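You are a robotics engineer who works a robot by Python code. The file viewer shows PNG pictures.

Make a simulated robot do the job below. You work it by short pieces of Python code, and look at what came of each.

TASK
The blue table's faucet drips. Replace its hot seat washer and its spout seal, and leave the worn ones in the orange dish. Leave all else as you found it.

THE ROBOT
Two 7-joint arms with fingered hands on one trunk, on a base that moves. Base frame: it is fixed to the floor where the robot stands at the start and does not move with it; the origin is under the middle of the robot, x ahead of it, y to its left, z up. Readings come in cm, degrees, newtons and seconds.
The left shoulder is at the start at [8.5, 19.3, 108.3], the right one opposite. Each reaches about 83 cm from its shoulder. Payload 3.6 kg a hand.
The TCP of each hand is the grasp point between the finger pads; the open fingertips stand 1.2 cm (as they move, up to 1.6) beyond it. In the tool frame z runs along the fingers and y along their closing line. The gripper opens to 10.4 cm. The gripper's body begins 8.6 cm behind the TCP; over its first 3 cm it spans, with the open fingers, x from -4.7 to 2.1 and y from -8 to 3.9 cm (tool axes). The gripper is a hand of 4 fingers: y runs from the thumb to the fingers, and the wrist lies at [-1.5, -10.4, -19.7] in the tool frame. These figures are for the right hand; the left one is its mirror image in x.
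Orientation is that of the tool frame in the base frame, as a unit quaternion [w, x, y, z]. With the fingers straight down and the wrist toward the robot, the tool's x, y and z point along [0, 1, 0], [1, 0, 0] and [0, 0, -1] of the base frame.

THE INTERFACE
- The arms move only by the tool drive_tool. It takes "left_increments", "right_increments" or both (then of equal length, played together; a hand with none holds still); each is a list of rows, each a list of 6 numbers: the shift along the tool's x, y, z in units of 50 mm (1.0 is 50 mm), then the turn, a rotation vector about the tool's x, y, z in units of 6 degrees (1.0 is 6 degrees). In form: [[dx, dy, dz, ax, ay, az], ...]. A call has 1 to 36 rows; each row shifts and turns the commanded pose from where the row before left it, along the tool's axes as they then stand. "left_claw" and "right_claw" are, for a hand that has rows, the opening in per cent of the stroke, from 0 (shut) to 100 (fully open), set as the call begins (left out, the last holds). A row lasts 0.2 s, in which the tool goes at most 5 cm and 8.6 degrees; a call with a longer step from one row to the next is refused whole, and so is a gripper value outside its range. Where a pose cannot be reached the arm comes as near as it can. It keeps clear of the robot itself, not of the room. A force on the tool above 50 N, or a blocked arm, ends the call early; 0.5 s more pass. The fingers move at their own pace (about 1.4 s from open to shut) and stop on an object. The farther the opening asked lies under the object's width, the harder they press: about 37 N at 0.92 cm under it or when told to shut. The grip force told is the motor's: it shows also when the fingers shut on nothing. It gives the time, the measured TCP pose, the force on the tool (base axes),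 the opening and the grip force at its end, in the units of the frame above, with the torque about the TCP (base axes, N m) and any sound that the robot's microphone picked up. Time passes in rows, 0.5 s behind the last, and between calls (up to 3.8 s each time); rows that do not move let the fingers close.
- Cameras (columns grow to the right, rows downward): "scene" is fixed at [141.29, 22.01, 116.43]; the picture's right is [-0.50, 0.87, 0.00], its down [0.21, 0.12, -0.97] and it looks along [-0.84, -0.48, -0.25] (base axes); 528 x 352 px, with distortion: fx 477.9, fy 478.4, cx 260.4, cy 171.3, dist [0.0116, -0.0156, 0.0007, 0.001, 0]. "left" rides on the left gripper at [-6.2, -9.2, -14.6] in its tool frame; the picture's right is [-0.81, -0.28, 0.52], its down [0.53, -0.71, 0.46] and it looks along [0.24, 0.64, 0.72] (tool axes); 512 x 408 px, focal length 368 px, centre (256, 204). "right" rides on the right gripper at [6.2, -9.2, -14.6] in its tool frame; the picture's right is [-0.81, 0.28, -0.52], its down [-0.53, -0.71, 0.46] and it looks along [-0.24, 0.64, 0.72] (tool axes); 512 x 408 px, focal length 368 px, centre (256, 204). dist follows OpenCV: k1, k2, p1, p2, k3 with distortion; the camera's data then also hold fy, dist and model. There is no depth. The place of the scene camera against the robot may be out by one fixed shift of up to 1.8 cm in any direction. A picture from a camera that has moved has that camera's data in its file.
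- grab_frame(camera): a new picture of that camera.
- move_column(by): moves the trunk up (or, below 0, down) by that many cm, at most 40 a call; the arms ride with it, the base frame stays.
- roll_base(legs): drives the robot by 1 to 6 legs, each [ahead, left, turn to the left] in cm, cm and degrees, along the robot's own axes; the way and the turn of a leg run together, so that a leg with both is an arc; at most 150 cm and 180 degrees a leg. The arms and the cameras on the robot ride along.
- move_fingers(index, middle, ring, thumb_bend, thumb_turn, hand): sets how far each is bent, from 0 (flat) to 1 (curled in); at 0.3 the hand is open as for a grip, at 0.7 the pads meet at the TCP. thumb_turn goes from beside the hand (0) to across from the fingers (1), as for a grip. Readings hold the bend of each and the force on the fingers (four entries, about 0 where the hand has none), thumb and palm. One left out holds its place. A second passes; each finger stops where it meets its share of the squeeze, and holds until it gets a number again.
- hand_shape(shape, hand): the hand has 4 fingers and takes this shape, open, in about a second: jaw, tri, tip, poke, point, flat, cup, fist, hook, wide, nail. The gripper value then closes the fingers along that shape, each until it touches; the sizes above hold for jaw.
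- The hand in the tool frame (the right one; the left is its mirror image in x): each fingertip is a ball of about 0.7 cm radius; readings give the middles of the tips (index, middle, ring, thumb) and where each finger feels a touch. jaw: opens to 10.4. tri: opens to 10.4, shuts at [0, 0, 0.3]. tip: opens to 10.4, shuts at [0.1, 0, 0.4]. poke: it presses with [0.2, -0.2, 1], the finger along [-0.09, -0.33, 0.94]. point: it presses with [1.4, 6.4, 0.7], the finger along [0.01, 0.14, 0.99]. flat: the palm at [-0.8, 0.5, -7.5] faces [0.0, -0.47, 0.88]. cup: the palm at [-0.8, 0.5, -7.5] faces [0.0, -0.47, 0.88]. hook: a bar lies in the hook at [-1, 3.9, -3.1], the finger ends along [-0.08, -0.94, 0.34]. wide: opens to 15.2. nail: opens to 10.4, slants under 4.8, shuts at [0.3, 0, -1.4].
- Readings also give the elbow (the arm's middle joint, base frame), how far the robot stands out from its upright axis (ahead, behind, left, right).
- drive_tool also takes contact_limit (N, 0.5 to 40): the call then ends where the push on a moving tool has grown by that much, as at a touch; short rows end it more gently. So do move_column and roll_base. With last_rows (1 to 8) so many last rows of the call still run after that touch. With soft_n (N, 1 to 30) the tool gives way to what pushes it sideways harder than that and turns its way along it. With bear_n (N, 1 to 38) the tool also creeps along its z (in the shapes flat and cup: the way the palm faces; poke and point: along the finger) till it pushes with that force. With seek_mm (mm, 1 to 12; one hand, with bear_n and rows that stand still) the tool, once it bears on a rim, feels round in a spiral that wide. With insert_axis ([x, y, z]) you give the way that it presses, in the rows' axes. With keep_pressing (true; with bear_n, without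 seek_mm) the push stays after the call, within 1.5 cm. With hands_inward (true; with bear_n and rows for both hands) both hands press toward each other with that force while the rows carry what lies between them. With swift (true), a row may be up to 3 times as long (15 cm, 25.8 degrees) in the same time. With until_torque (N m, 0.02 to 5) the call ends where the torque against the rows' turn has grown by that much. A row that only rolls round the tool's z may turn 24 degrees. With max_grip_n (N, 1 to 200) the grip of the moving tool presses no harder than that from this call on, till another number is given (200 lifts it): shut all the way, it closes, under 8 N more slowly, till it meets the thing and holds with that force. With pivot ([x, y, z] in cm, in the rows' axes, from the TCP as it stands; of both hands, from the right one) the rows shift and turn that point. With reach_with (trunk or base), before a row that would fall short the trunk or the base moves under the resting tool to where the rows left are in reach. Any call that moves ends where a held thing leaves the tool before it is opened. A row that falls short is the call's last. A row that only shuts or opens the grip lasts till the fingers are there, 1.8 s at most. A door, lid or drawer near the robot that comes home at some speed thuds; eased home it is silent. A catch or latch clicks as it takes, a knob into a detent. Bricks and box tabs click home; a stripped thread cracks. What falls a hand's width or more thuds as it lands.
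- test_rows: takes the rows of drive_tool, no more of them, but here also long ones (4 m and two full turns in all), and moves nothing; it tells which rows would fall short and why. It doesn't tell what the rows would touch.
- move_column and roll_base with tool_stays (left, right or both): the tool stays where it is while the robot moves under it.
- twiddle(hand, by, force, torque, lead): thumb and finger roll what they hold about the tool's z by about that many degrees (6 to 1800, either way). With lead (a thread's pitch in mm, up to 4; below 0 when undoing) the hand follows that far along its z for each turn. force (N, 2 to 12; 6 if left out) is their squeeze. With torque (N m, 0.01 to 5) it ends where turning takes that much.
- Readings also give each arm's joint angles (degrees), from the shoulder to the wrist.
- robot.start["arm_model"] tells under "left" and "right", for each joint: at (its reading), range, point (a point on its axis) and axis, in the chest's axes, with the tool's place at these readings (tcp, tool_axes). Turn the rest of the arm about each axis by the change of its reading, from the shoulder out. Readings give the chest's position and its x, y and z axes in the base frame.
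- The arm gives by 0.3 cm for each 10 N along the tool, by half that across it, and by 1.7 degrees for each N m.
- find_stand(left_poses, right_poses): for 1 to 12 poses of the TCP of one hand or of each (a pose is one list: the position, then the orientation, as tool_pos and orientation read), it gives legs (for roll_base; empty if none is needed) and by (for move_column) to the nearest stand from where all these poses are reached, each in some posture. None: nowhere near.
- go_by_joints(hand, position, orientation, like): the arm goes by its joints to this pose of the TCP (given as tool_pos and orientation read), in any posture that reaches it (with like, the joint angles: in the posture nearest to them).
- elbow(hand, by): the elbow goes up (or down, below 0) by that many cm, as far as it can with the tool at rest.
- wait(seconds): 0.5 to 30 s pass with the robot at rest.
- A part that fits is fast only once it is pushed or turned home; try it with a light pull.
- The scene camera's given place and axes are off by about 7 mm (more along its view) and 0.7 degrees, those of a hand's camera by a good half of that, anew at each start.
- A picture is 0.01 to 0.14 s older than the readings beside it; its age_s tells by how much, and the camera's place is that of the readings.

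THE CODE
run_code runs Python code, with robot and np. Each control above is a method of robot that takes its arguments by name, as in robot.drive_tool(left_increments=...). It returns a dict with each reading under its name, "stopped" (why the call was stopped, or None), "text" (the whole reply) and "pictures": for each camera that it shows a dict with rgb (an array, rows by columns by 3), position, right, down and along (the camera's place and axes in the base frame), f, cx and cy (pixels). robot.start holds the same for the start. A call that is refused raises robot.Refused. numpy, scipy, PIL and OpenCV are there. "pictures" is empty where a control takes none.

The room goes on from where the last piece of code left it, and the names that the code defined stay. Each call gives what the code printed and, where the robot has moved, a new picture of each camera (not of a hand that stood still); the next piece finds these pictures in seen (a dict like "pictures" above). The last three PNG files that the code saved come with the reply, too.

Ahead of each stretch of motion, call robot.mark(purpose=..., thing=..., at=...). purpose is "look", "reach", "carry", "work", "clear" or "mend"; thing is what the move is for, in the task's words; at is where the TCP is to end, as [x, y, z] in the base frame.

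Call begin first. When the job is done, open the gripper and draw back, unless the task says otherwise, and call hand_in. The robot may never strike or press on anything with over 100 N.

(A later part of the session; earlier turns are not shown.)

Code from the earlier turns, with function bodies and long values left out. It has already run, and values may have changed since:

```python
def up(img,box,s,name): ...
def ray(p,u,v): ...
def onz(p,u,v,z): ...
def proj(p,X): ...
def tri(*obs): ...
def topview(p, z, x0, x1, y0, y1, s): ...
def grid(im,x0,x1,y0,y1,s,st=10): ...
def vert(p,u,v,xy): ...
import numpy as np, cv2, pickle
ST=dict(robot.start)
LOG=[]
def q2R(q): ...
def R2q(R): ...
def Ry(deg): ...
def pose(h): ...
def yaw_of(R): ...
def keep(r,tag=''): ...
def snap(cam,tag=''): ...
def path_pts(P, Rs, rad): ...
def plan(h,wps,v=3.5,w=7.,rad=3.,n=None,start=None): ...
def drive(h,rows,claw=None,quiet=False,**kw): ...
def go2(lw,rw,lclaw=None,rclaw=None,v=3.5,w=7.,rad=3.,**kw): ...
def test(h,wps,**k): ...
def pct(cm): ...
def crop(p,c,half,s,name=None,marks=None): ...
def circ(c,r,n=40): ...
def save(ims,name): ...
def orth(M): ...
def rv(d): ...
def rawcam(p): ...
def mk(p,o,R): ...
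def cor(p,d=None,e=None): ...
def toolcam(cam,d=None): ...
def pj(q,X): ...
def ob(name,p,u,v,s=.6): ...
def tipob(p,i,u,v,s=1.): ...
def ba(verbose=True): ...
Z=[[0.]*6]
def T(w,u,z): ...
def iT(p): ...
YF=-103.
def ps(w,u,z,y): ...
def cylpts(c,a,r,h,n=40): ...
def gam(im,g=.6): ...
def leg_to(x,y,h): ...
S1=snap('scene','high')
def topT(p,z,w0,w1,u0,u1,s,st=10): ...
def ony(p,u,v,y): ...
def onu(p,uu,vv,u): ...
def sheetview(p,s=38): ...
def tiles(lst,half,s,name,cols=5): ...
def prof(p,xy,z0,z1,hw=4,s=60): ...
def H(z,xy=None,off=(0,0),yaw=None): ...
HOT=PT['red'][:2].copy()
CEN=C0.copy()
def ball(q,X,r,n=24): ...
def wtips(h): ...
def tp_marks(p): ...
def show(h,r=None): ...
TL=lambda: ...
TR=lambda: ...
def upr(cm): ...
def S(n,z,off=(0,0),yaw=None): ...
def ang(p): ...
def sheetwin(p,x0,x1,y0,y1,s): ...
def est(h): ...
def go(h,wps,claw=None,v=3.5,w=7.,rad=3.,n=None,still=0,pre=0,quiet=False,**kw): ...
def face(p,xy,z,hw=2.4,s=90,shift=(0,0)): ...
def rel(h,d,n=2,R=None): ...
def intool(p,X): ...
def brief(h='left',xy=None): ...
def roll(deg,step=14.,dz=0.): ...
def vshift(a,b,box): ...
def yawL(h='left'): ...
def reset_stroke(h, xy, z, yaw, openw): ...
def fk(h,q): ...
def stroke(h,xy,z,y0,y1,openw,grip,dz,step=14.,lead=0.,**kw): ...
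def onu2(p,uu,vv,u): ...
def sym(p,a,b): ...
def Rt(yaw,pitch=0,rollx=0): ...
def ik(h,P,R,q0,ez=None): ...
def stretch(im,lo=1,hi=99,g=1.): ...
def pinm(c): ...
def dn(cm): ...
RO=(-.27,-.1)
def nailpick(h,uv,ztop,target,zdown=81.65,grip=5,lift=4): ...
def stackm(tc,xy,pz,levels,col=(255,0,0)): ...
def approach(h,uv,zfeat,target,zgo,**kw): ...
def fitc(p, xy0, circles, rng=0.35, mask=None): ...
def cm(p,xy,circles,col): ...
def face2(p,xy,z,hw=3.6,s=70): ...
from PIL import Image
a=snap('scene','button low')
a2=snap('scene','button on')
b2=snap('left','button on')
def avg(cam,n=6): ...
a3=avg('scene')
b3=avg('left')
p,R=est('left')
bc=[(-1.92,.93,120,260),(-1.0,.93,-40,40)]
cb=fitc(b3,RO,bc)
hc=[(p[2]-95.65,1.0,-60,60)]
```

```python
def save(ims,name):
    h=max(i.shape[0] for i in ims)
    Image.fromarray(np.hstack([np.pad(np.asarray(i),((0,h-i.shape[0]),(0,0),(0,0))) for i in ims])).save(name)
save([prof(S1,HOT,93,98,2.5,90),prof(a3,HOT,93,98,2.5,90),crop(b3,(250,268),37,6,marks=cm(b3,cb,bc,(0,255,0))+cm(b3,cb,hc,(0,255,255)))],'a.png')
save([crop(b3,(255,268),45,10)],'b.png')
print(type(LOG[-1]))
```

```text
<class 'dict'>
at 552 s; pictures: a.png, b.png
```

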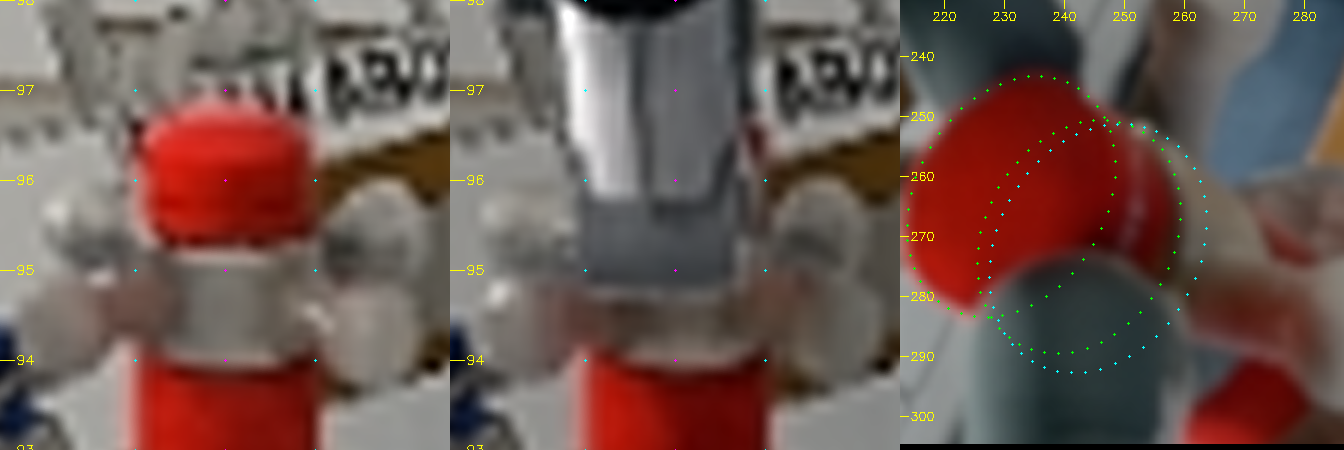

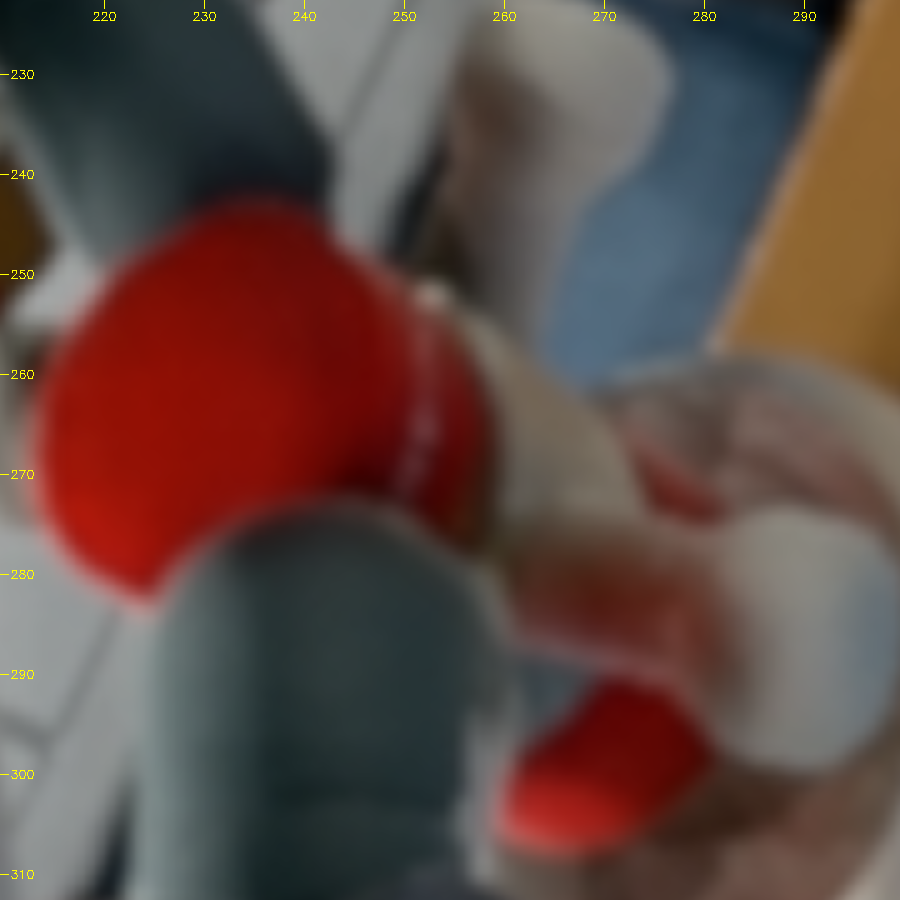

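```python
for i,r in enumerate(LOG):
    t=r.get('text','') if isinstance(r,dict) else ''
    hs=[l for l in t.split('\n') if 'heard' in l]
    if hs: print(i,r.get('clock'),hs,r.get('left_tool_pos'),r.get('left_contact_force'))
robot.mark(purpose='work',thing='red button (light pull check)',at=[89.55,-15.9,95.2])
drive('left',[upr(.12)]*3,quiet=True);brief('left',HOT)
a2=snap('scene','button pull');b2=snap('left','button pull')
save([prof(a2,HOT,93,99,3,70),crop(b2,(256,275),42,5)],'a.png')
```

```text
24 54.2 ['heard: pop'] [89.52, -15.86, 98.48] [0.6, 0.3, -0.4]
31 70.7 ['heard: pop'] [89.56, -16.14, 98.23] [0.2, 0.4, -0.7]
196 529.9 ['heard: snap'] [89.85, -15.86, 94.78] [-0.5, -0.1, 0.5]
yaw -42.0 z 95.05 axis@tool [-0.1  -0.06] Ftool [ 0.46  0.21 -3.3 ] Tz -0.01 about axis -0.01 tips [[-0.29, 1.4, -1.4], [-0.29, -1.62, -1.53]] ff [8.2, 0.1, 0.1, 0.0, 8.2] g 8.3  []
at 552 s; pictures: scene, a.png
```

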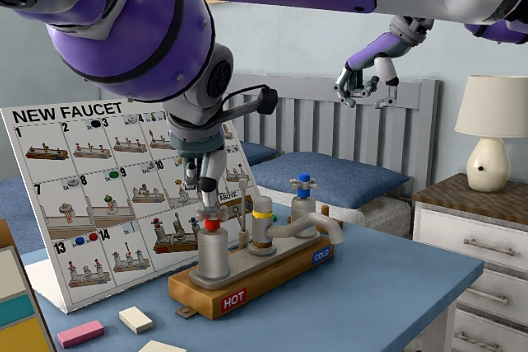

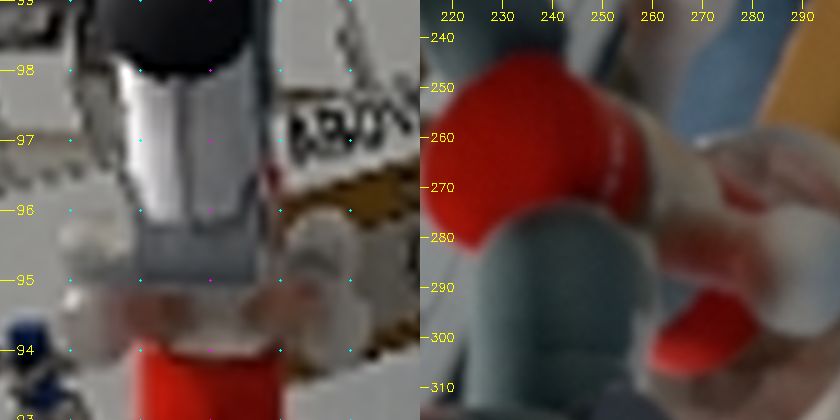

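```python
robot.mark(purpose='work',thing='red button (find the stud)',at=[89.65,-16.05,94.8])
drive('left',[[.06/5,0,0,0,0,0]]*3+Z,quiet=True);brief('left',HOT)
a2=snap('scene','button slide');b2=snap('left','button slide')
save([prof(a2,HOT,93,98,2.5,90),crop(b2,(256,275),45,5)],'a.png')
```

```text
yaw -42.2 z 95.11 axis@tool [-0.21  0.03] Ftool [-0.47 -0.56 -2.8 ] Tz 0.00 about axis 0.00 tips [[-0.27, 1.31, -1.42], [-0.29, -1.62, -1.53]] ff [7.8, 0.0, 0.0, 0.0, 8.1] g 8.5  []
at 553 s; pictures: scene, a.png
```

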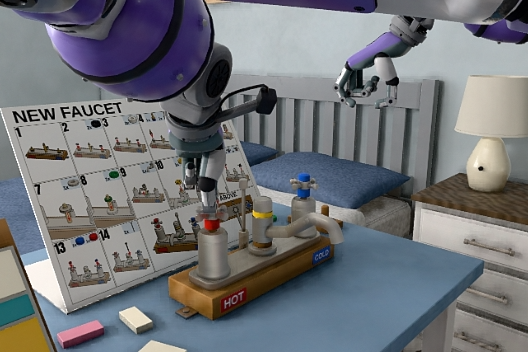

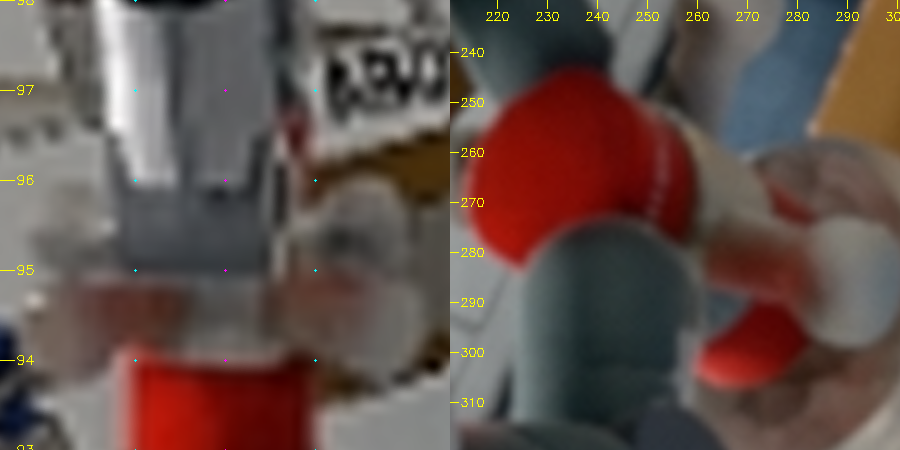

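```python
robot.mark(purpose='work',thing='red button (press home)',at=[89.6,-15.95,94.7])
drive('left',Z*3,claw=0,max_grip_n=15,bear_n=11,seek_mm=3,quiet=True);brief('left',HOT);print([l for l in ST['text'].split('\n') if not l.startswith(('left_','right_','chest','stands','robot','trunk'))])
a2=snap('scene','button seek');b2=snap('left','button seek')
save([prof(a2,HOT,93,98,2.5,90),crop(b2,(256,275),45,5)],'a.png')
```

```text
yaw -42.3 z 95.12 axis@tool [-0.57 -0.17] Ftool [-3.09 -3.49 -2.95] Tz -0.02 about axis -0.01 tips [[-0.28, 1.23, -1.45], [-0.28, -1.5, -1.56]] ff [18.0, 0.1, 0.0, 0.0, 20.4] g 15.0  []
['clock: 570.3', "left joints allow a turn about the tool's z of: [90.0, -150.0]", 'the left tool went since the first touch: [0.02, -0.23, -0.02]']
at 570 s; pictures: scene, left, a.png
```

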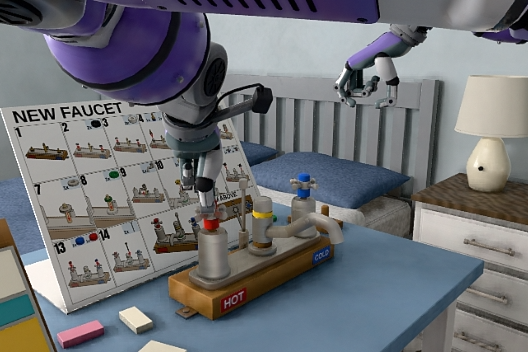

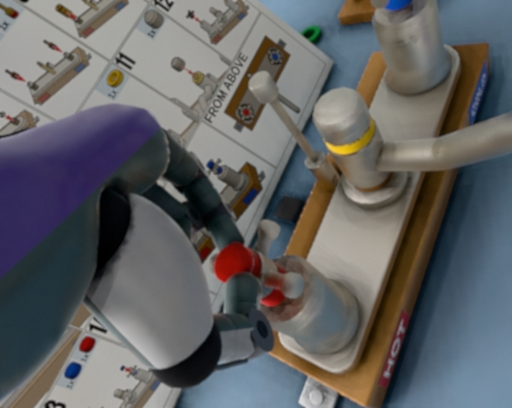

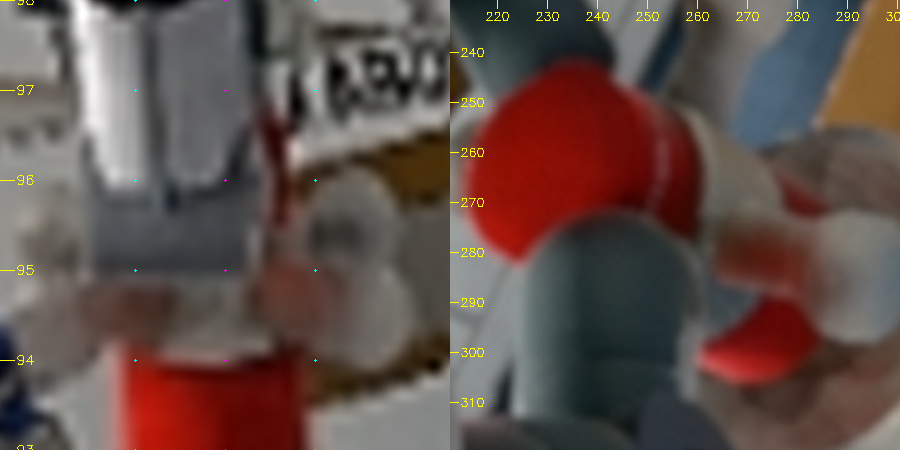

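```python
drive('left',[[-.22/5,-.09/5,0,0,0,0]]*2+Z,quiet=True);brief('left',HOT)
drive('left',Z*8,claw=0,max_grip_n=18,bear_n=12,quiet=True);brief('left',HOT);print(ST['left_touch'])
a2=snap('scene','button press');b2=snap('left','button press')
save([prof(a2,HOT,93,98,2.5,90),crop(b2,(256,275),45,5)],'a.png')
```

```text
yaw -42.3 z 95.11 axis@tool [-0.14 -0.15] Ftool [-0.59 -0.42 -2.09] Tz -0.01 about axis -0.01 tips [[-0.34, 1.34, -1.36], [-0.28, -1.5, -1.56]] ff [17.6, 0.0, 0.1, 0.0, 17.9] g 15.4  []
yaw -42.3 z 94.85 axis@tool [-0.21 -0.13] Ftool [ -0.29  -2.34 -12.  ] Tz -0.03 about axis -0.03 tips [[-0.58, 1.38, -1.59], [-0.28, -1.44, -1.64]] ff [20.5, 0.1, 0.0, 0.0, 27.1] g 18.4  []
[[-0.55, 0.92, -1.37], None, None, [-0.17, -0.99, -1.45]]
at 573 s; pictures: scene, a.png
```

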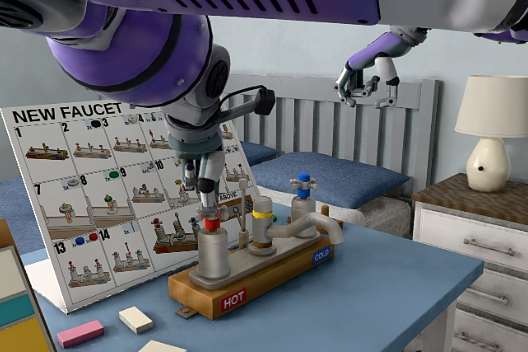

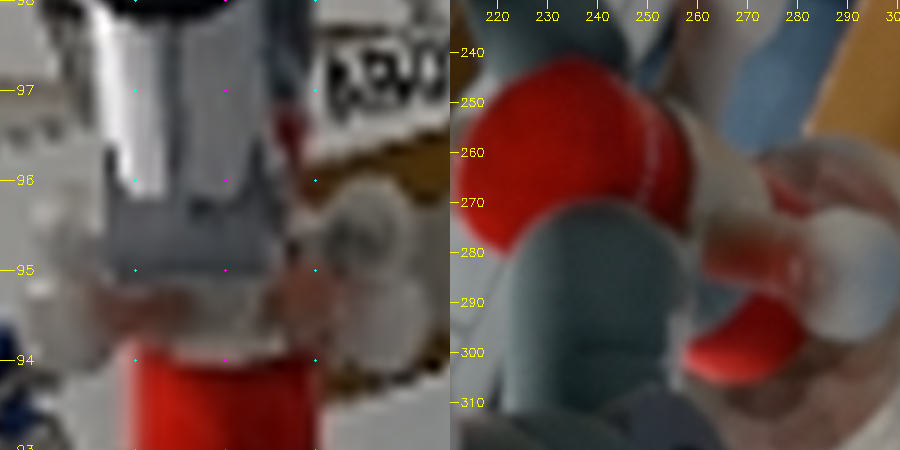

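```python
robot.mark(purpose='work',thing='red button (light pull check)',at=[89.6,-15.95,95.4])
drive('left',[upr(.2)]*3,claw=0,max_grip_n=10,quiet=True);brief('left',HOT)
if ST['left_contact_force'][2]>-2:
    drive('left',[upr(.12)]*2,quiet=True);brief('left',HOT)
a2=snap('scene','button pull');b2=snap('left','button pull')
save([prof(a2,HOT,93,98,2.5,90),crop(b2,(256,275),45,5)],'a.png')
for r in LOG[192:198]: print(r.get('clock'),r.get('left_tool_pos'),r.get('left_contact_force'),r.get('stopped'))
for r in LOG[20:26]: print(r.get('clock'),r.get('left_tool_pos'),r.get('left_contact_force'),r.get('left_fingertips'),r.get('stopped'))
```

```text
yaw -42.3 z 94.95 axis@tool [-0.24 -0.25] Ftool [ 0.51 -0.99 -3.6 ] Tz 0.01 about axis 0.01 tips [[-0.28, 1.15, -1.39], [-0.52, -1.45, -1.43]] ff [4.8, 0.0, 0.0, 0.1, 10.2] g 4.4  []
yaw -42.2 z 95.05 axis@tool [-0.2  -0.17] Ftool [-0.2   0.11  0.  ] Tz -0.01 about axis -0.01 tips [[-0.28, 1.15, -1.39], [-0.37, -1.34, -1.52]] ff [3.8, 0.0, 0.0, 0.0, 8.8] g 5.2  []
520.2 [95.14, -1.94, 87.54] [-0.1, 0.2, -0.9] None
521.4 [94.66, -2.38, 83.94] [0.1, 0.4, 0.2] None
523.4 [94.66, -2.37, 83.94] [-0.3, -0.6, 0.4] None
525.8 [89.65, -15.89, 97.15] [0.0, 0.1, -0.1] None
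529.9 [89.85, -15.86, 94.78] [-0.5, -0.1, 0.5] stopped in row 17 (left hand): the force on the tool changed by as much as was asked; the commanded pose now lies on the row's line, as far along as the tool got
531.1 [89.87, -15.92, 94.81] [-0.9, 0.8, -3.6] None
46.4 [89.66, -15.79, 99.45] [-0.5, 0.6, 0.0] [[-0.03, 2.52, 0.53], [0.83, -0.41, -4.75], [2.45, -0.69, -5.6], [0.03, -2.73, 0.27]] None
48.6 [89.57, -15.93, 99.5] [-0.5, -1.0, 0.5] [[-0.03, 2.52, 0.53], [0.83, -0.41, -4.75], [2.45, -0.69, -5.6], [0.03, -2.73, 0.27]] None
50.2 [89.6, -15.8, 96.53] [0.1, -0.2, 0.2] [[-0.03, 2.52, 0.53], [0.83, -0.41, -4.75], [2.45, -0.69, -5.6], [0.03, -2.73, 0.27]] None
51.5 [89.59, -15.85, 96.53] [0.2, -2.5, 0.1] [[-0.53, 1.04, 0.5], [0.86, -0.32, -4.92], [2.54, -0.74, -5.83], [-0.03, -1.66, 0.26]] None
54.2 [89.52, -15.86, 98.48] [0.6, 0.3, -0.4] [[-0.32, 1.2, 0.44], [0.85, -0.18, -5.88], [2.51, -0.3, -6.63], [-0.21, -1.57, 0.3]] None
56.8 [101.52, 0.32, 84.15] [-0.2, 0.3, 0.2] [[-0.32, 1.2, 0.44], [0.85, -0.18, -5.88], [2.51, -0.3, -6.63], [-0.21, -1.57, 0.3]] None
at 574 s; pictures: scene, a.png
```

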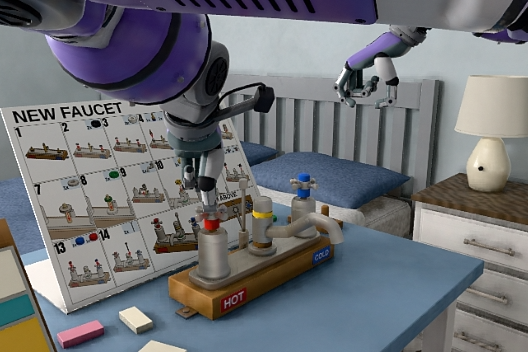

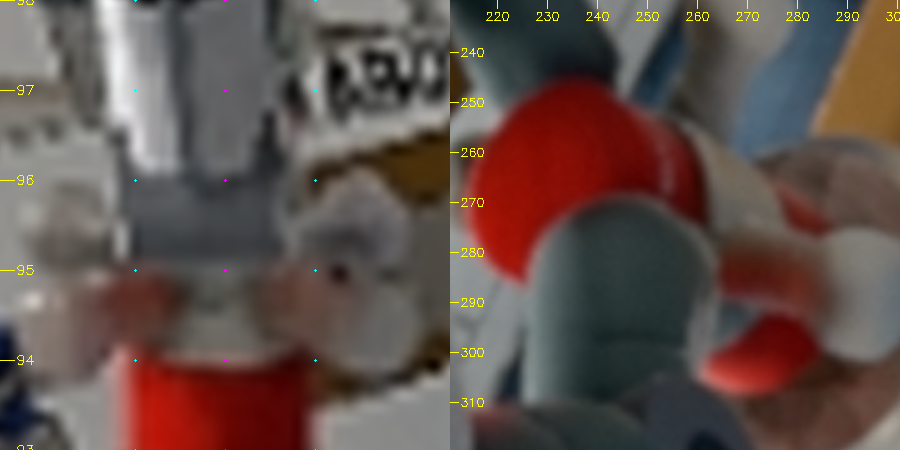

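```python
robot.mark(purpose='clear',thing='red button',at=[89.6,-15.95,97.5])
drive('left',Z*2+[upr(.5),upr(1.0),upr(.8)],claw=pct(3.0),quiet=True);brief('left',HOT)
a2=avg('scene');b2=avg('left')
save([prof(S1,HOT,93,98,2.5,90),prof(a2,HOT,93,98,2.5,90),crop(b2,(270,280),45,5)],'a.png')
```

```text
yaw -42.3 z 97.26 axis@tool [-0.27 -0.14] Ftool [0.74 0.51 0.09] Tz 0.01 about axis 0.01 tips [[-0.22, 2.21, -1.36], [-0.23, -2.34, -1.51]] ff [0.0, 0.0, 0.0, 0.0, 0.0] g 0.1  []
at 577 s; pictures: scene, left, a.png
```

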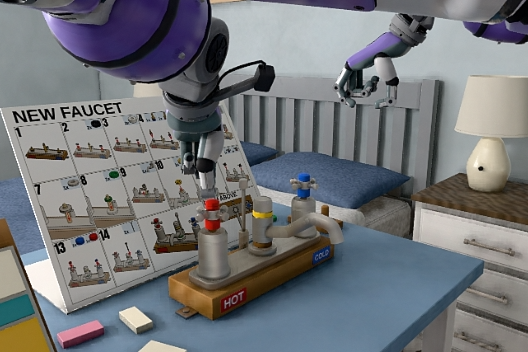

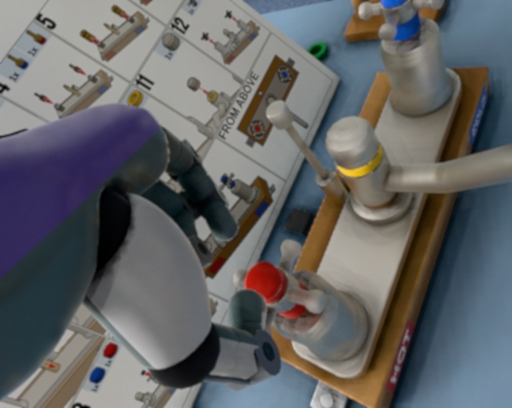

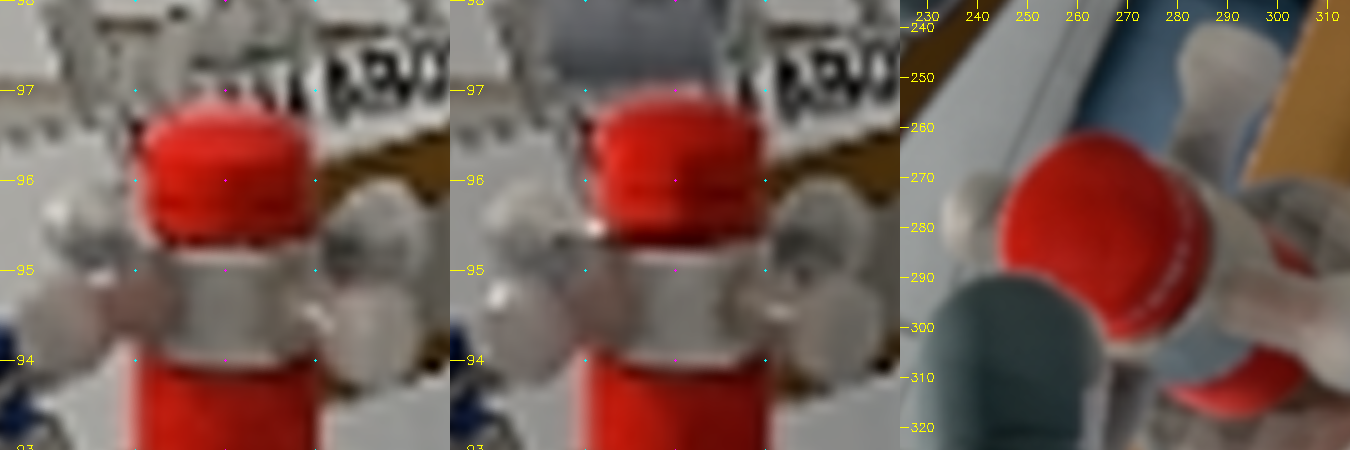

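```python
p,R=est('left');c=fitc(b2,(-.3,-.15),[(p[2]-96.7,.9,120,300),(p[2]-95.85,.93,-40,70)]);print('button in tool',c)
robot.mark(purpose='work',thing='red button (press home)',at=[89.6,-15.9,95.8])
drive('left',[[float(c[0]+.27)/5,float(c[1]+.1)/5,.2/5,0,0,0]]+Z*2+[dn(.3),dn(.3)],claw=0,max_grip_n=20,quiet=True);brief('left',HOT)
drive('left',[dn(.12)]*10,contact_limit=16,quiet=True);brief('left',HOT)
a2=snap('scene','button press');b2=snap('left','button press')
save([prof(a2,HOT,93,98,2.5,90),crop(b2,(256,275),45,5)],'a.png')
```

```text
button in tool [-0.47 -0.3 ]
yaw -42.2 z 96.51 axis@tool [-0.13 -0.09] Ftool [-0.18  0.61  0.3 ] Tz 0.03 about axis 0.03 tips [[-0.39, 0.43, -1.25], [-0.19, -1.04, -1.48]] ff [0.0, 0.0, 0.1, 0.0, 0.0] g 0.1  []
yaw -42.3 z 95.94 axis@tool [-0.08 -0.17] Ftool [-0.08 -0.87 -9.5 ] Tz 0.01 about axis 0.01 tips [[-0.52, 0.25, -1.36], [-0.23, -0.59, -1.61]] ff [0.0, 0.0, 0.0, 0.1, 0.0] g 20.0  ['heard: snap']
at 581 s; pictures: scene, left, a.png
```

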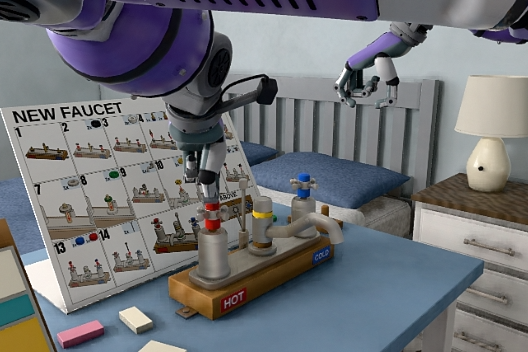

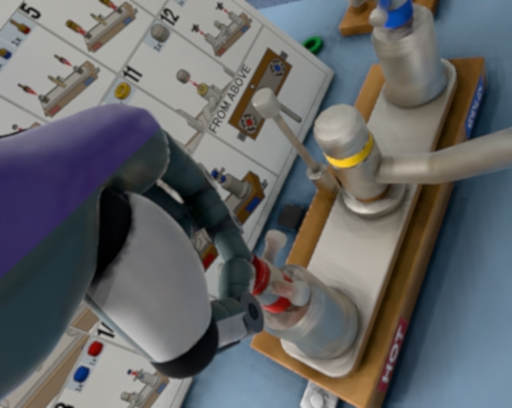

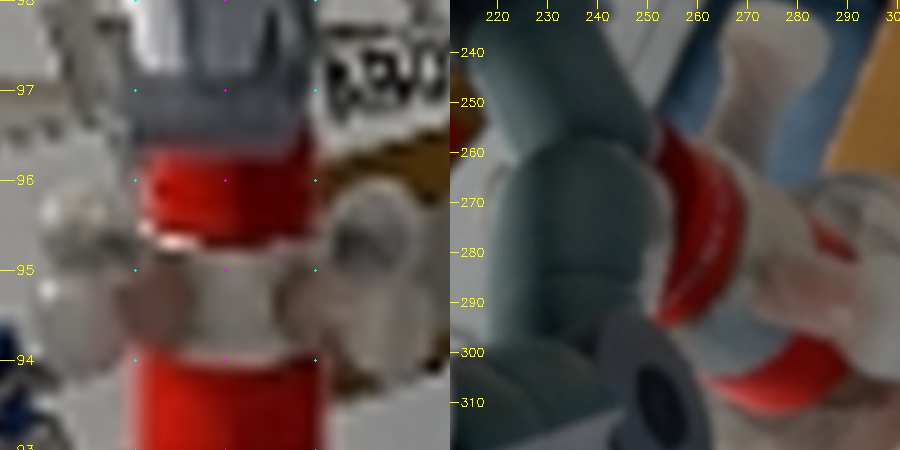

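```python
for i,r in enumerate(LOG):
    if r.get('left_shape')=='tri' and i%4==0: print(i,r.get('clock'),r['left_tool_pos'],r['left_finger_gap'],r['left_grip_force'],r['left_fingertips'],r.get('left_touch'))
a2=avg('scene')
save([prof(a2,CEN,85,99,5,70)],'a.png')
for y in (-145,-135,-120,-45):
    print(y);print(test('left',[H(101,HOT,(0,0),YF-45),H(101,CEN,(0,0),YF+y),H(94.6,CEN,(0,0),YF+y)]))
```

```text
36 80.9 [89.72, -15.86, 97.86] 9.26 0.0 [[-0.86, 5.76, 0.38], [0.94, 5.53, 0.38], [2.58, -0.69, -5.47], [-0.06, -5.86, 0.06]] None
40 91.7 [89.62, -15.83, 100.24] 3.15 16.9 [[-0.9, 2.29, 0.42], [0.84, 2.16, 0.42], [2.6, -0.44, -6.55], [0.01, -2.61, 0.32]] [[-0.7, 1.88, 0.44], [0.72, 1.73, 0.43], None, [-0.01, -2.08, 0.31]]
44 100.9 [89.35, -16.03, 96.15] 5.34 0.2 [[-0.85, 3.41, 0.44], [0.88, 3.38, 0.41], [2.47, -0.74, -5.67], [0.04, -3.56, 0.38]] None
48 110.7 [89.49, -15.59, 89.02] 4.95 0.3 [[-0.75, 3.2, 0.39], [0.98, 3.27, 0.35], [2.52, -0.65, -5.59], [0.01, -3.34, 0.35]] None
52 118.0 [89.38, -15.48, 89.49] 2.03 29.9 [[-0.87, 1.88, 0.44], [0.96, 2.1, 0.52], [2.38, -0.35, -6.61], [-0.5, -1.58, 0.16]] [[-0.65, 1.53, 0.35], [0.83, 1.71, 0.45], None, [-0.41, -1.23, 0.22]]
56 125.8 [89.68, -15.79, 91.01] 2.16 29.6 [[-0.85, 1.84, 0.38], [0.8, 2.0, 0.37], [2.46, -0.53, -6.45], [-0.15, -2.03, 0.29]] [[-0.69, 1.62, 0.41], [0.65, 1.55, 0.4], None, [-0.01, -1.63, 0.24]]
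68 156.3 [89.79, -16.12, 90.4] 1.82 37.0 [[-1.24, 1.92, 0.43], [1.2, 1.5, 0.27], [2.5, -0.51, -6.41], [-0.34, -2.17, 0.33]] [[-1.11, 1.52, 0.43], [0.91, 1.21, 0.27], None, [-0.24, -1.59, 0.28]]
72 159.8 [89.55, -15.98, 90.46] 1.75 36.6 [[-1.09, 1.75, 0.4], [0.95, 1.85, 0.36], [2.65, -0.41, -6.59], [0.51, -2.14, 0.23]] [[-0.84, 1.53, 0.35], [0.73, 1.34, 0.43], None, [0.39, -1.59, 0.19]]
76 165.0 [89.74, -15.86, 90.52] 2.27 9.4 [[-0.86, 1.86, 0.46], [0.88, 1.91, 0.44], [2.65, -0.41, -6.59], [-0.05, -2.16, 0.25]] [[-0.58, 1.67, 0.56], [0.56, 1.45, 0.44], None, [0.03, -1.61, 0.37]]
80 177.9 [89.71, -15.71, 90.98] 4.32 0.1 [[-0.9, 2.91, 0.45], [0.9, 2.95, 0.38], [2.47, -0.74, -5.59], [0.03, -3.1, 0.41]] None
84 194.9 [89.48, -15.91, 91.72] 4.61 0.1 [[-0.8, 3.01, 0.44], [0.96, 2.92, 0.43], [2.51, -0.74, -5.56], [-0.03, -3.06, 0.34]] None
152 402.6 [89.69, -16.13, 97.21] 10.14 0.0 [[-0.86, 5.81, 0.23], [0.84, 5.36, 0.48], [2.41, -0.7, -5.5], [0.06, -5.89, 0.2]] None
156 411.5 [89.66, -16.1, 97.54] 2.74 10.4 [[-0.78, 1.94, 0.33], [0.84, 2.11, 0.39], [2.55, -0.4, -6.59], [-0.02, -2.1, 0.35]] [[-0.58, 1.58, 0.4], [0.68, 1.65, 0.43], None, [-0.12, -1.59, 0.33]]
160 426.4 [89.54, -15.79, 92.05] 4.31 0.0 [[-0.87, 2.93, 0.41], [0.94, 3.06, 0.42], [2.43, -0.71, -5.54], [-0.08, -3.14, 0.38]] None
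164 442.7 [89.57, -15.92, 90.96] 4.47 0.2 [[-0.88, 3.03, 0.4], [0.89, 2.89, 0.37], [2.52, -0.77, -5.58], [-0.02, -2.96, 0.36]] None
168 459.0 [89.53, -15.83, 90.89] 4.45 0.1 [[-0.83, 3.03, 0.4], [0.91, 2.96, 0.39], [2.51, -0.6, -5.58], [-0.01, -3.06, 0.35]] None
172 477.8 [89.45, -15.87, 90.49] 4.53 0.0 [[-0.85, 2.8, 0.34], [0.88, 2.9, 0.35], [2.57, -0.77, -5.61], [0.02, -3.11, 0.29]] None
176 491.3 [89.55, -15.81, 90.58] 2.22 27.9 [[-0.91, 1.91, 0.44], [0.95, 1.83, 0.3], [2.62, -0.4, -6.57], [0.08, -2.14, 0.31]] [[-0.75, 1.62, 0.39], [0.81, 1.58, 0.39], None, [-0.01, -1.68, 0.32]]
180 494.5 [89.49, -16.08, 90.51] 2.19 28.0 [[-0.92, 1.94, 0.36], [0.81, 1.84, 0.28], [2.62, -0.4, -6.57], [-0.27, -2.11, 0.32]] [[-0.64, 1.6, 0.42], [0.73, 1.57, 0.32], None, [-0.2, -1.54, 0.24]]
184 501.5 [99.64, -9.03, 90.71] 5.72 0.0 [[-0.9, 3.59, 0.42], [0.93, 3.65, 0.31], [2.55, -0.71, -5.63], [-0.05, -3.73, 0.3]] None
188 509.1 [89.35, -15.97, 96.42] 3.2 12.2 [[-1.06, 2.2, 0.44], [0.88, 2.33, 0.51], [2.5, -0.47, -6.51], [-0.03, -2.59, 0.29]] [[-0.72, 1.78, 0.41], [0.58, 1.88, 0.37], None, [0.01, -2.04, 0.32]]
-145
left hand would fall short: row 15, 16, 17 (row 15: the arm is stretched; short by 0.5 cm and 5.0 degrees; no clear posture reaches the last pose from here; it does with the base 10.0 cm ahead and 0.0 to the left; it does with the tool turned by [-28.0, 12.0, 0.0] degrees about the base axes; with reach_with the robot looks for a place from which the rows are in reach)
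left fingertips at the last pose, as now bent (base frame): [[80.1, -13.0, 95.3], [79.1, -14.0, 99.8], [77.6, -14.8, 100.5], [80.2, -14.1, 95.5]]
None
-135
left hand would fall short: row 15, 16 (row 15: the arm is stretched; short by 0.4 cm and 4.0 degrees; the last pose is in reach with the trunk moved by -10.0 cm; with reach_with the robot looks for a place from which the rows are in reach)
left fingertips at the last pose, as now bent (base frame): [[80.0, -13.0, 95.3], [79.1, -14.1, 99.8], [77.8, -15.2, 100.5], [80.3, -14.0, 95.5]]
None
-120
every row is in reach
left fingertips at the last pose, as now bent (base frame): [[79.9, -12.9, 95.3], [79.3, -14.2, 99.8], [78.3, -15.6, 100.5], [80.4, -13.8, 95.5]]
None
-45
every row is in reach
left fingertips at the last pose, as now bent (base frame): [[79.2, -13.2, 95.3], [80.3, -14.1, 99.8], [81.4, -15.4, 100.5], [80.2, -12.9, 95.5]]
None
at 581 s; pictures: scene, a.png
```

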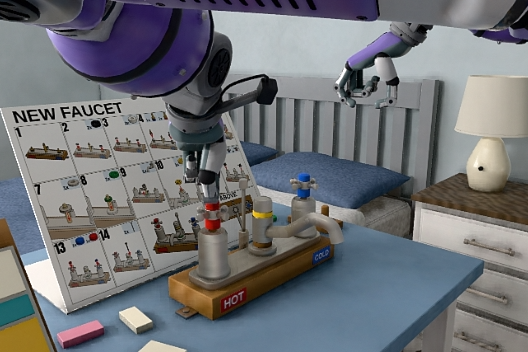

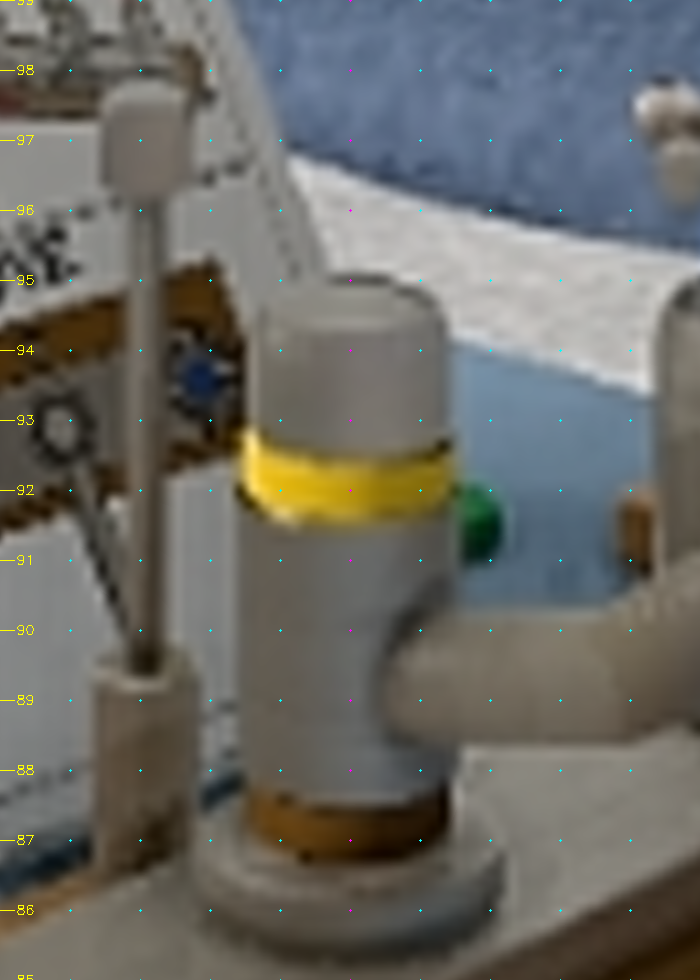

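```python
for i,r in enumerate(LOG):
    if 'fingers rolled' in r.get('text',''): print(i,LOG[i-1].get('clock'),r.get('clock'),[l for l in r['text'].split('\n') if not l.startswith(('left_','right_','chest','stands','robot','trunk'))])
for y in (150,140,130,45):
    print(y);test('right',[H(103,CEN,(0,0),YF+60),H(94.6,CEN,(0,0),YF+60),H(94.6,CEN,(0,0),YF+y)])
for y in (-45,-100):
    print(y);test('right',[H(103,CEN,(0,0),YF-45),H(94.6,CEN,(0,0),YF-45),H(94.6,CEN,(0,0),YF+y)])
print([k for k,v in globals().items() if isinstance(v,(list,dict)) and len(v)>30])
```

```text
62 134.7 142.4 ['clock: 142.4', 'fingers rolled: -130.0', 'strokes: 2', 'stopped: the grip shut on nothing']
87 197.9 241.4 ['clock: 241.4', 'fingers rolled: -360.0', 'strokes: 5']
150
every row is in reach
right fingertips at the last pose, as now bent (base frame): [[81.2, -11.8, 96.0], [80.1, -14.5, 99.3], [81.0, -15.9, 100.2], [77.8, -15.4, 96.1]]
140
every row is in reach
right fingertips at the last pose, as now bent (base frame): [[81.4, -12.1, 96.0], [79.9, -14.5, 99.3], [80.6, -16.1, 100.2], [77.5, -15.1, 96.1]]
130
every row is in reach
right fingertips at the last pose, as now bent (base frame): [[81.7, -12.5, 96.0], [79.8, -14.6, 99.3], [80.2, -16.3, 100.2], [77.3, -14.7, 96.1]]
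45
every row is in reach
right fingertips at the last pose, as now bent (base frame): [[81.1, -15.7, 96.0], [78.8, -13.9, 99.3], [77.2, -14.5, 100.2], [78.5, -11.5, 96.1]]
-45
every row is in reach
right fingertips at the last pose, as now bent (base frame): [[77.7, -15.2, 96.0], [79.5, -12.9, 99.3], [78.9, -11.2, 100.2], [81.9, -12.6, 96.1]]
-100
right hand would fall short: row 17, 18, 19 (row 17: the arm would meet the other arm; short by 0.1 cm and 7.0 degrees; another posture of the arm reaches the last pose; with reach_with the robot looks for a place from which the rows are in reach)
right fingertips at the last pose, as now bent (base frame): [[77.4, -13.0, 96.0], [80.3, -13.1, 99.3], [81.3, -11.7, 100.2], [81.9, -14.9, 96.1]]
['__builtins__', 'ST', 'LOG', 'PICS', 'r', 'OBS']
at 581 s; pictures: scene
```

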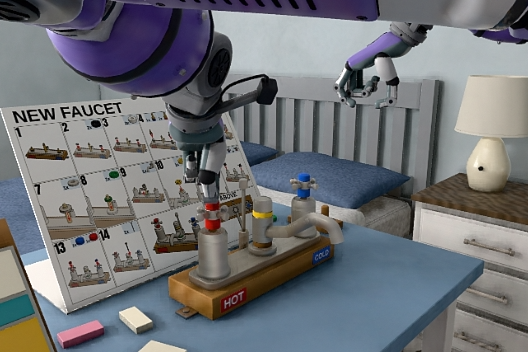

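```python
robot.mark(purpose='clear',thing='red button',at=[float(x) for x in T(2,23,106)])
go('left',[H(101,HOT,(0,0),YF-42),(T(2,23,106),Ry(YF-25))],claw=pct(4.2),rad=3)
robot.mark(purpose='reach',thing='spout cap',at=[*map(float,CEN),99])
keep(robot.hand_shape(shape='tri',hand='right'))
TOR=(.05,-.12)
go('right',[H(104,CEN,TOR,YF+55),H(99,CEN,TOR,YF+55)],claw=pct(4.3),rad=4,still=1)
a=avg('scene');b=avg('right');p,R=est('right');print(p,ST['right_elbow'])
cc=[(p[2]-94.85,1.3,0,360),(p[2]-93.05,1.48,90,250),(p[2]-92.25,1.52,90,250)]
c=fitc(b,TOR,cc,rng=.6);print('cap in tool',c,p+R@np.array([*c,0]))
save([prof(S1,HOT,93,98,2.5,70),prof(a,HOT,93,98,2.5,70),crop(b,(225,295),60,5,marks=cm(b,c,cc,(0,255,0)))],'a.png')
```

```text
[left] t=582.6 pos [101.69 -20.66 105.4 ] T [  1.92  23.04 105.4 ] yaw -24.7 tilt [0.3 0.1] F [0.3, 0.7, -0.1] Tq [0.05, 0.0, 0.0] gap 4.23 grip 0.0
    tips [[-0.21, 2.78, -1.36], [0.81, -0.35, -4.85], [2.56, -0.69, -5.57], [-0.12, -2.91, -1.51]] ff [0.0, 0.0, 0.0, 0.0, 0.1, 0.0] q [134.4, 46.7, -106.8, 100.9, 83.0, -52.9, 33.1]
[right] t=585.9 pos [ 79.78 -13.69  99.05] T [ 0.06  0.13 99.05] yaw 55.1 tilt [-0.   0.1] F [-0.1, 0.8, 0.0] Tq [-0.01, 0.01, 0.02] gap 4.26 grip 0.1
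    tips [[0.85, 2.91, 0.39], [-0.93, 2.96, 0.39], [-2.45, -0.63, -5.61], [0.01, -2.99, 0.29]] ff [0.0, 0.0, 0.0, 0.1, 0.0, 0.1] q [105.2, 45.1, -78.5, 97.7, 85.3, -58.3, -2.9]
[ 79.78 -13.69  98.95] [55.84, 17.11, 116.34]
cap in tool [ 0.03 -0.22] [ 79.65 -13.51  98.95]
at 586 s; pictures: scene, right, left, a.png
```

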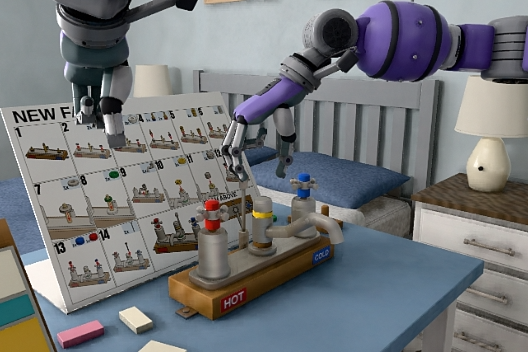

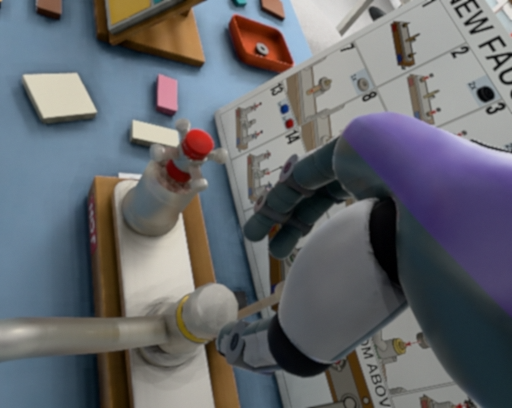

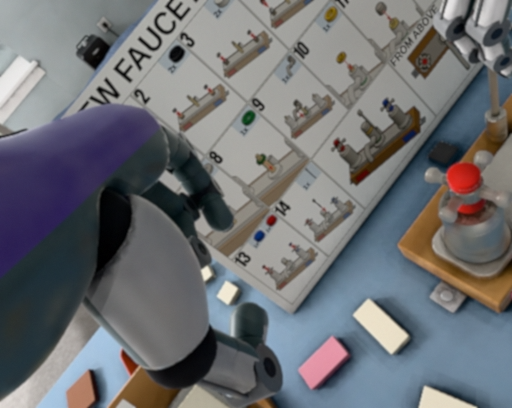

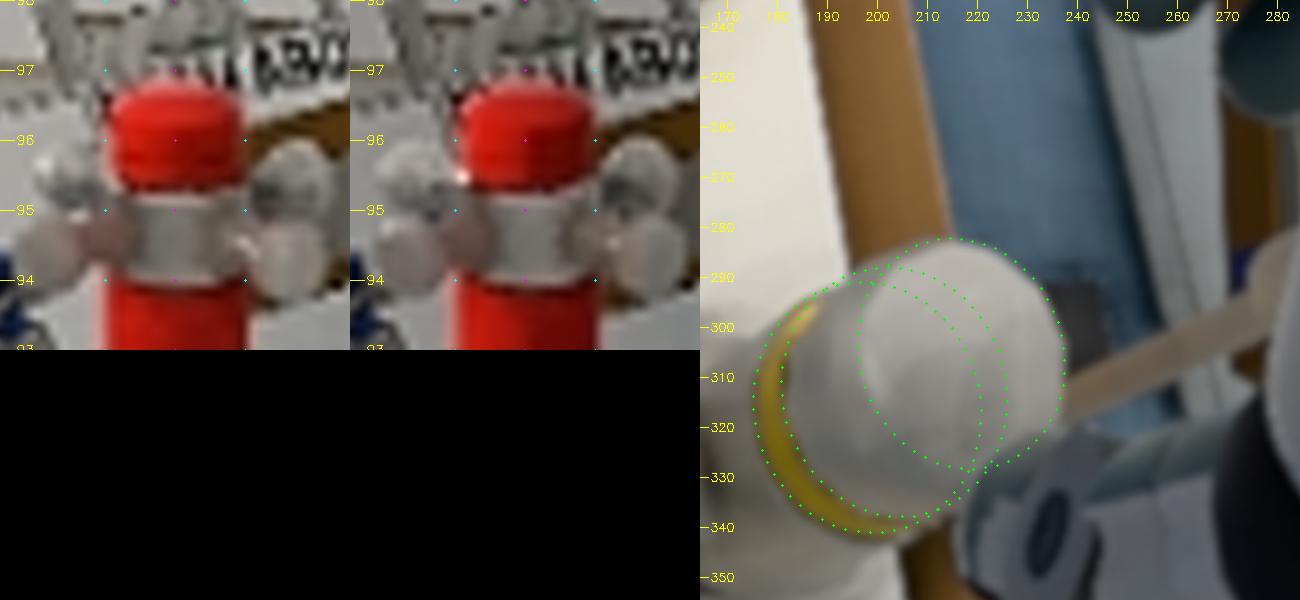

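```python
CEN=np.array([79.66,-13.56])
robot.mark(purpose='reach',thing='spout cap',at=[*map(float,CEN),94.5])
p,R=est('right');e=R.T@(np.array([*CEN,94.45])-p)-[0,-.12,0]
drive('right',[[float(e[0]/5),float(e[1]/5),float(e[2]*.25/5),0,0,0],dn(e[2]*.4),dn(e[2]*.25),dn(e[2]*.1)],contact_limit=4,quiet=True);brief('right',CEN)
drive('right',Z*5,claw=0,max_grip_n=30,quiet=True);brief('right',CEN)
robot.mark(purpose='work',thing='spout cap (unscrew)',at=[*map(float,CEN),94.5])
A0=avg('scene');B0=snap('right','cap gripped')
for k in range(6):
    drive('right',[[0,0,-.001,0,0,-.4]]*2,quiet=True);brief('right',CEN)
    tz=abs(ST['right_ft_torque'][2]);F=np.linalg.norm(ST['right_contact_force'])
    if tz>.6 or F>12 or (k>1 and tz<.08): break
a=avg('scene');b=snap('right','cap turned')
save([prof(A0,CEN,86,100,5,45),prof(a,CEN,86,100,5,45)],'a.png');save([crop(B0,(250,280),70,4),crop(b,(250,280),70,4)],'b.png')
```

```text
yaw 55.1 z 94.51 axis@tool [ 0.21 -0.07] Ftool [-0.19  0.36 -0.  ] Tz 0.00 about axis 0.00 tips [[0.85, 2.91, 0.39], [-0.93, 2.96, 0.39], [0.01, -2.99, 0.29]] ff [0.0, 0.0, 0.1, 0.1, 0.0] g 0.1  []
yaw 54.9 z 94.52 axis@tool [ 0.25 -0.03] Ftool [-2.47  0.2  -0.59] Tz -0.04 about axis -0.04 tips [[0.93, 1.59, 0.38], [-0.67, 1.54, 0.3], [-0.14, -2.01, 0.27]] ff [18.9, 21.0, 0.1, 0.0, 28.8] g 29.9  []
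yaw 59.4 z 94.52 axis@tool [ 0.21 -0.04] Ftool [-2.26 -0.34 -0.1 ] Tz -0.02 about axis -0.02 tips [[0.81, 1.61, 0.42], [-0.67, 1.54, 0.3], [0.02, -1.97, 0.28]] ff [17.8, 18.7, 0.0, 0.0, 29.2] g 30.5  []
yaw 64.4 z 94.47 axis@tool [ 0.28 -0.12] Ftool [-2.87 -0.39 -0.11] Tz -0.06 about axis -0.06 tips [[0.81, 1.61, 0.42], [-0.67, 1.54, 0.3], [0.02, -1.97, 0.28]] ff [17.8, 18.6, 0.0, 0.0, 29.2] g 30.0  []
yaw 69.1 z 94.48 axis@tool [ 0.27 -0.12] Ftool [-1.31 -1.77 -0.2 ] Tz 0.03 about axis 0.02 tips [[0.81, 1.61, 0.42], [-0.67, 1.54, 0.3], [0.02, -1.97, 0.28]] ff [16.6, 17.1, 0.0, 0.0, 29.8] g 30.3  []
at 592 s; pictures: scene, right, a.png, b.png
```

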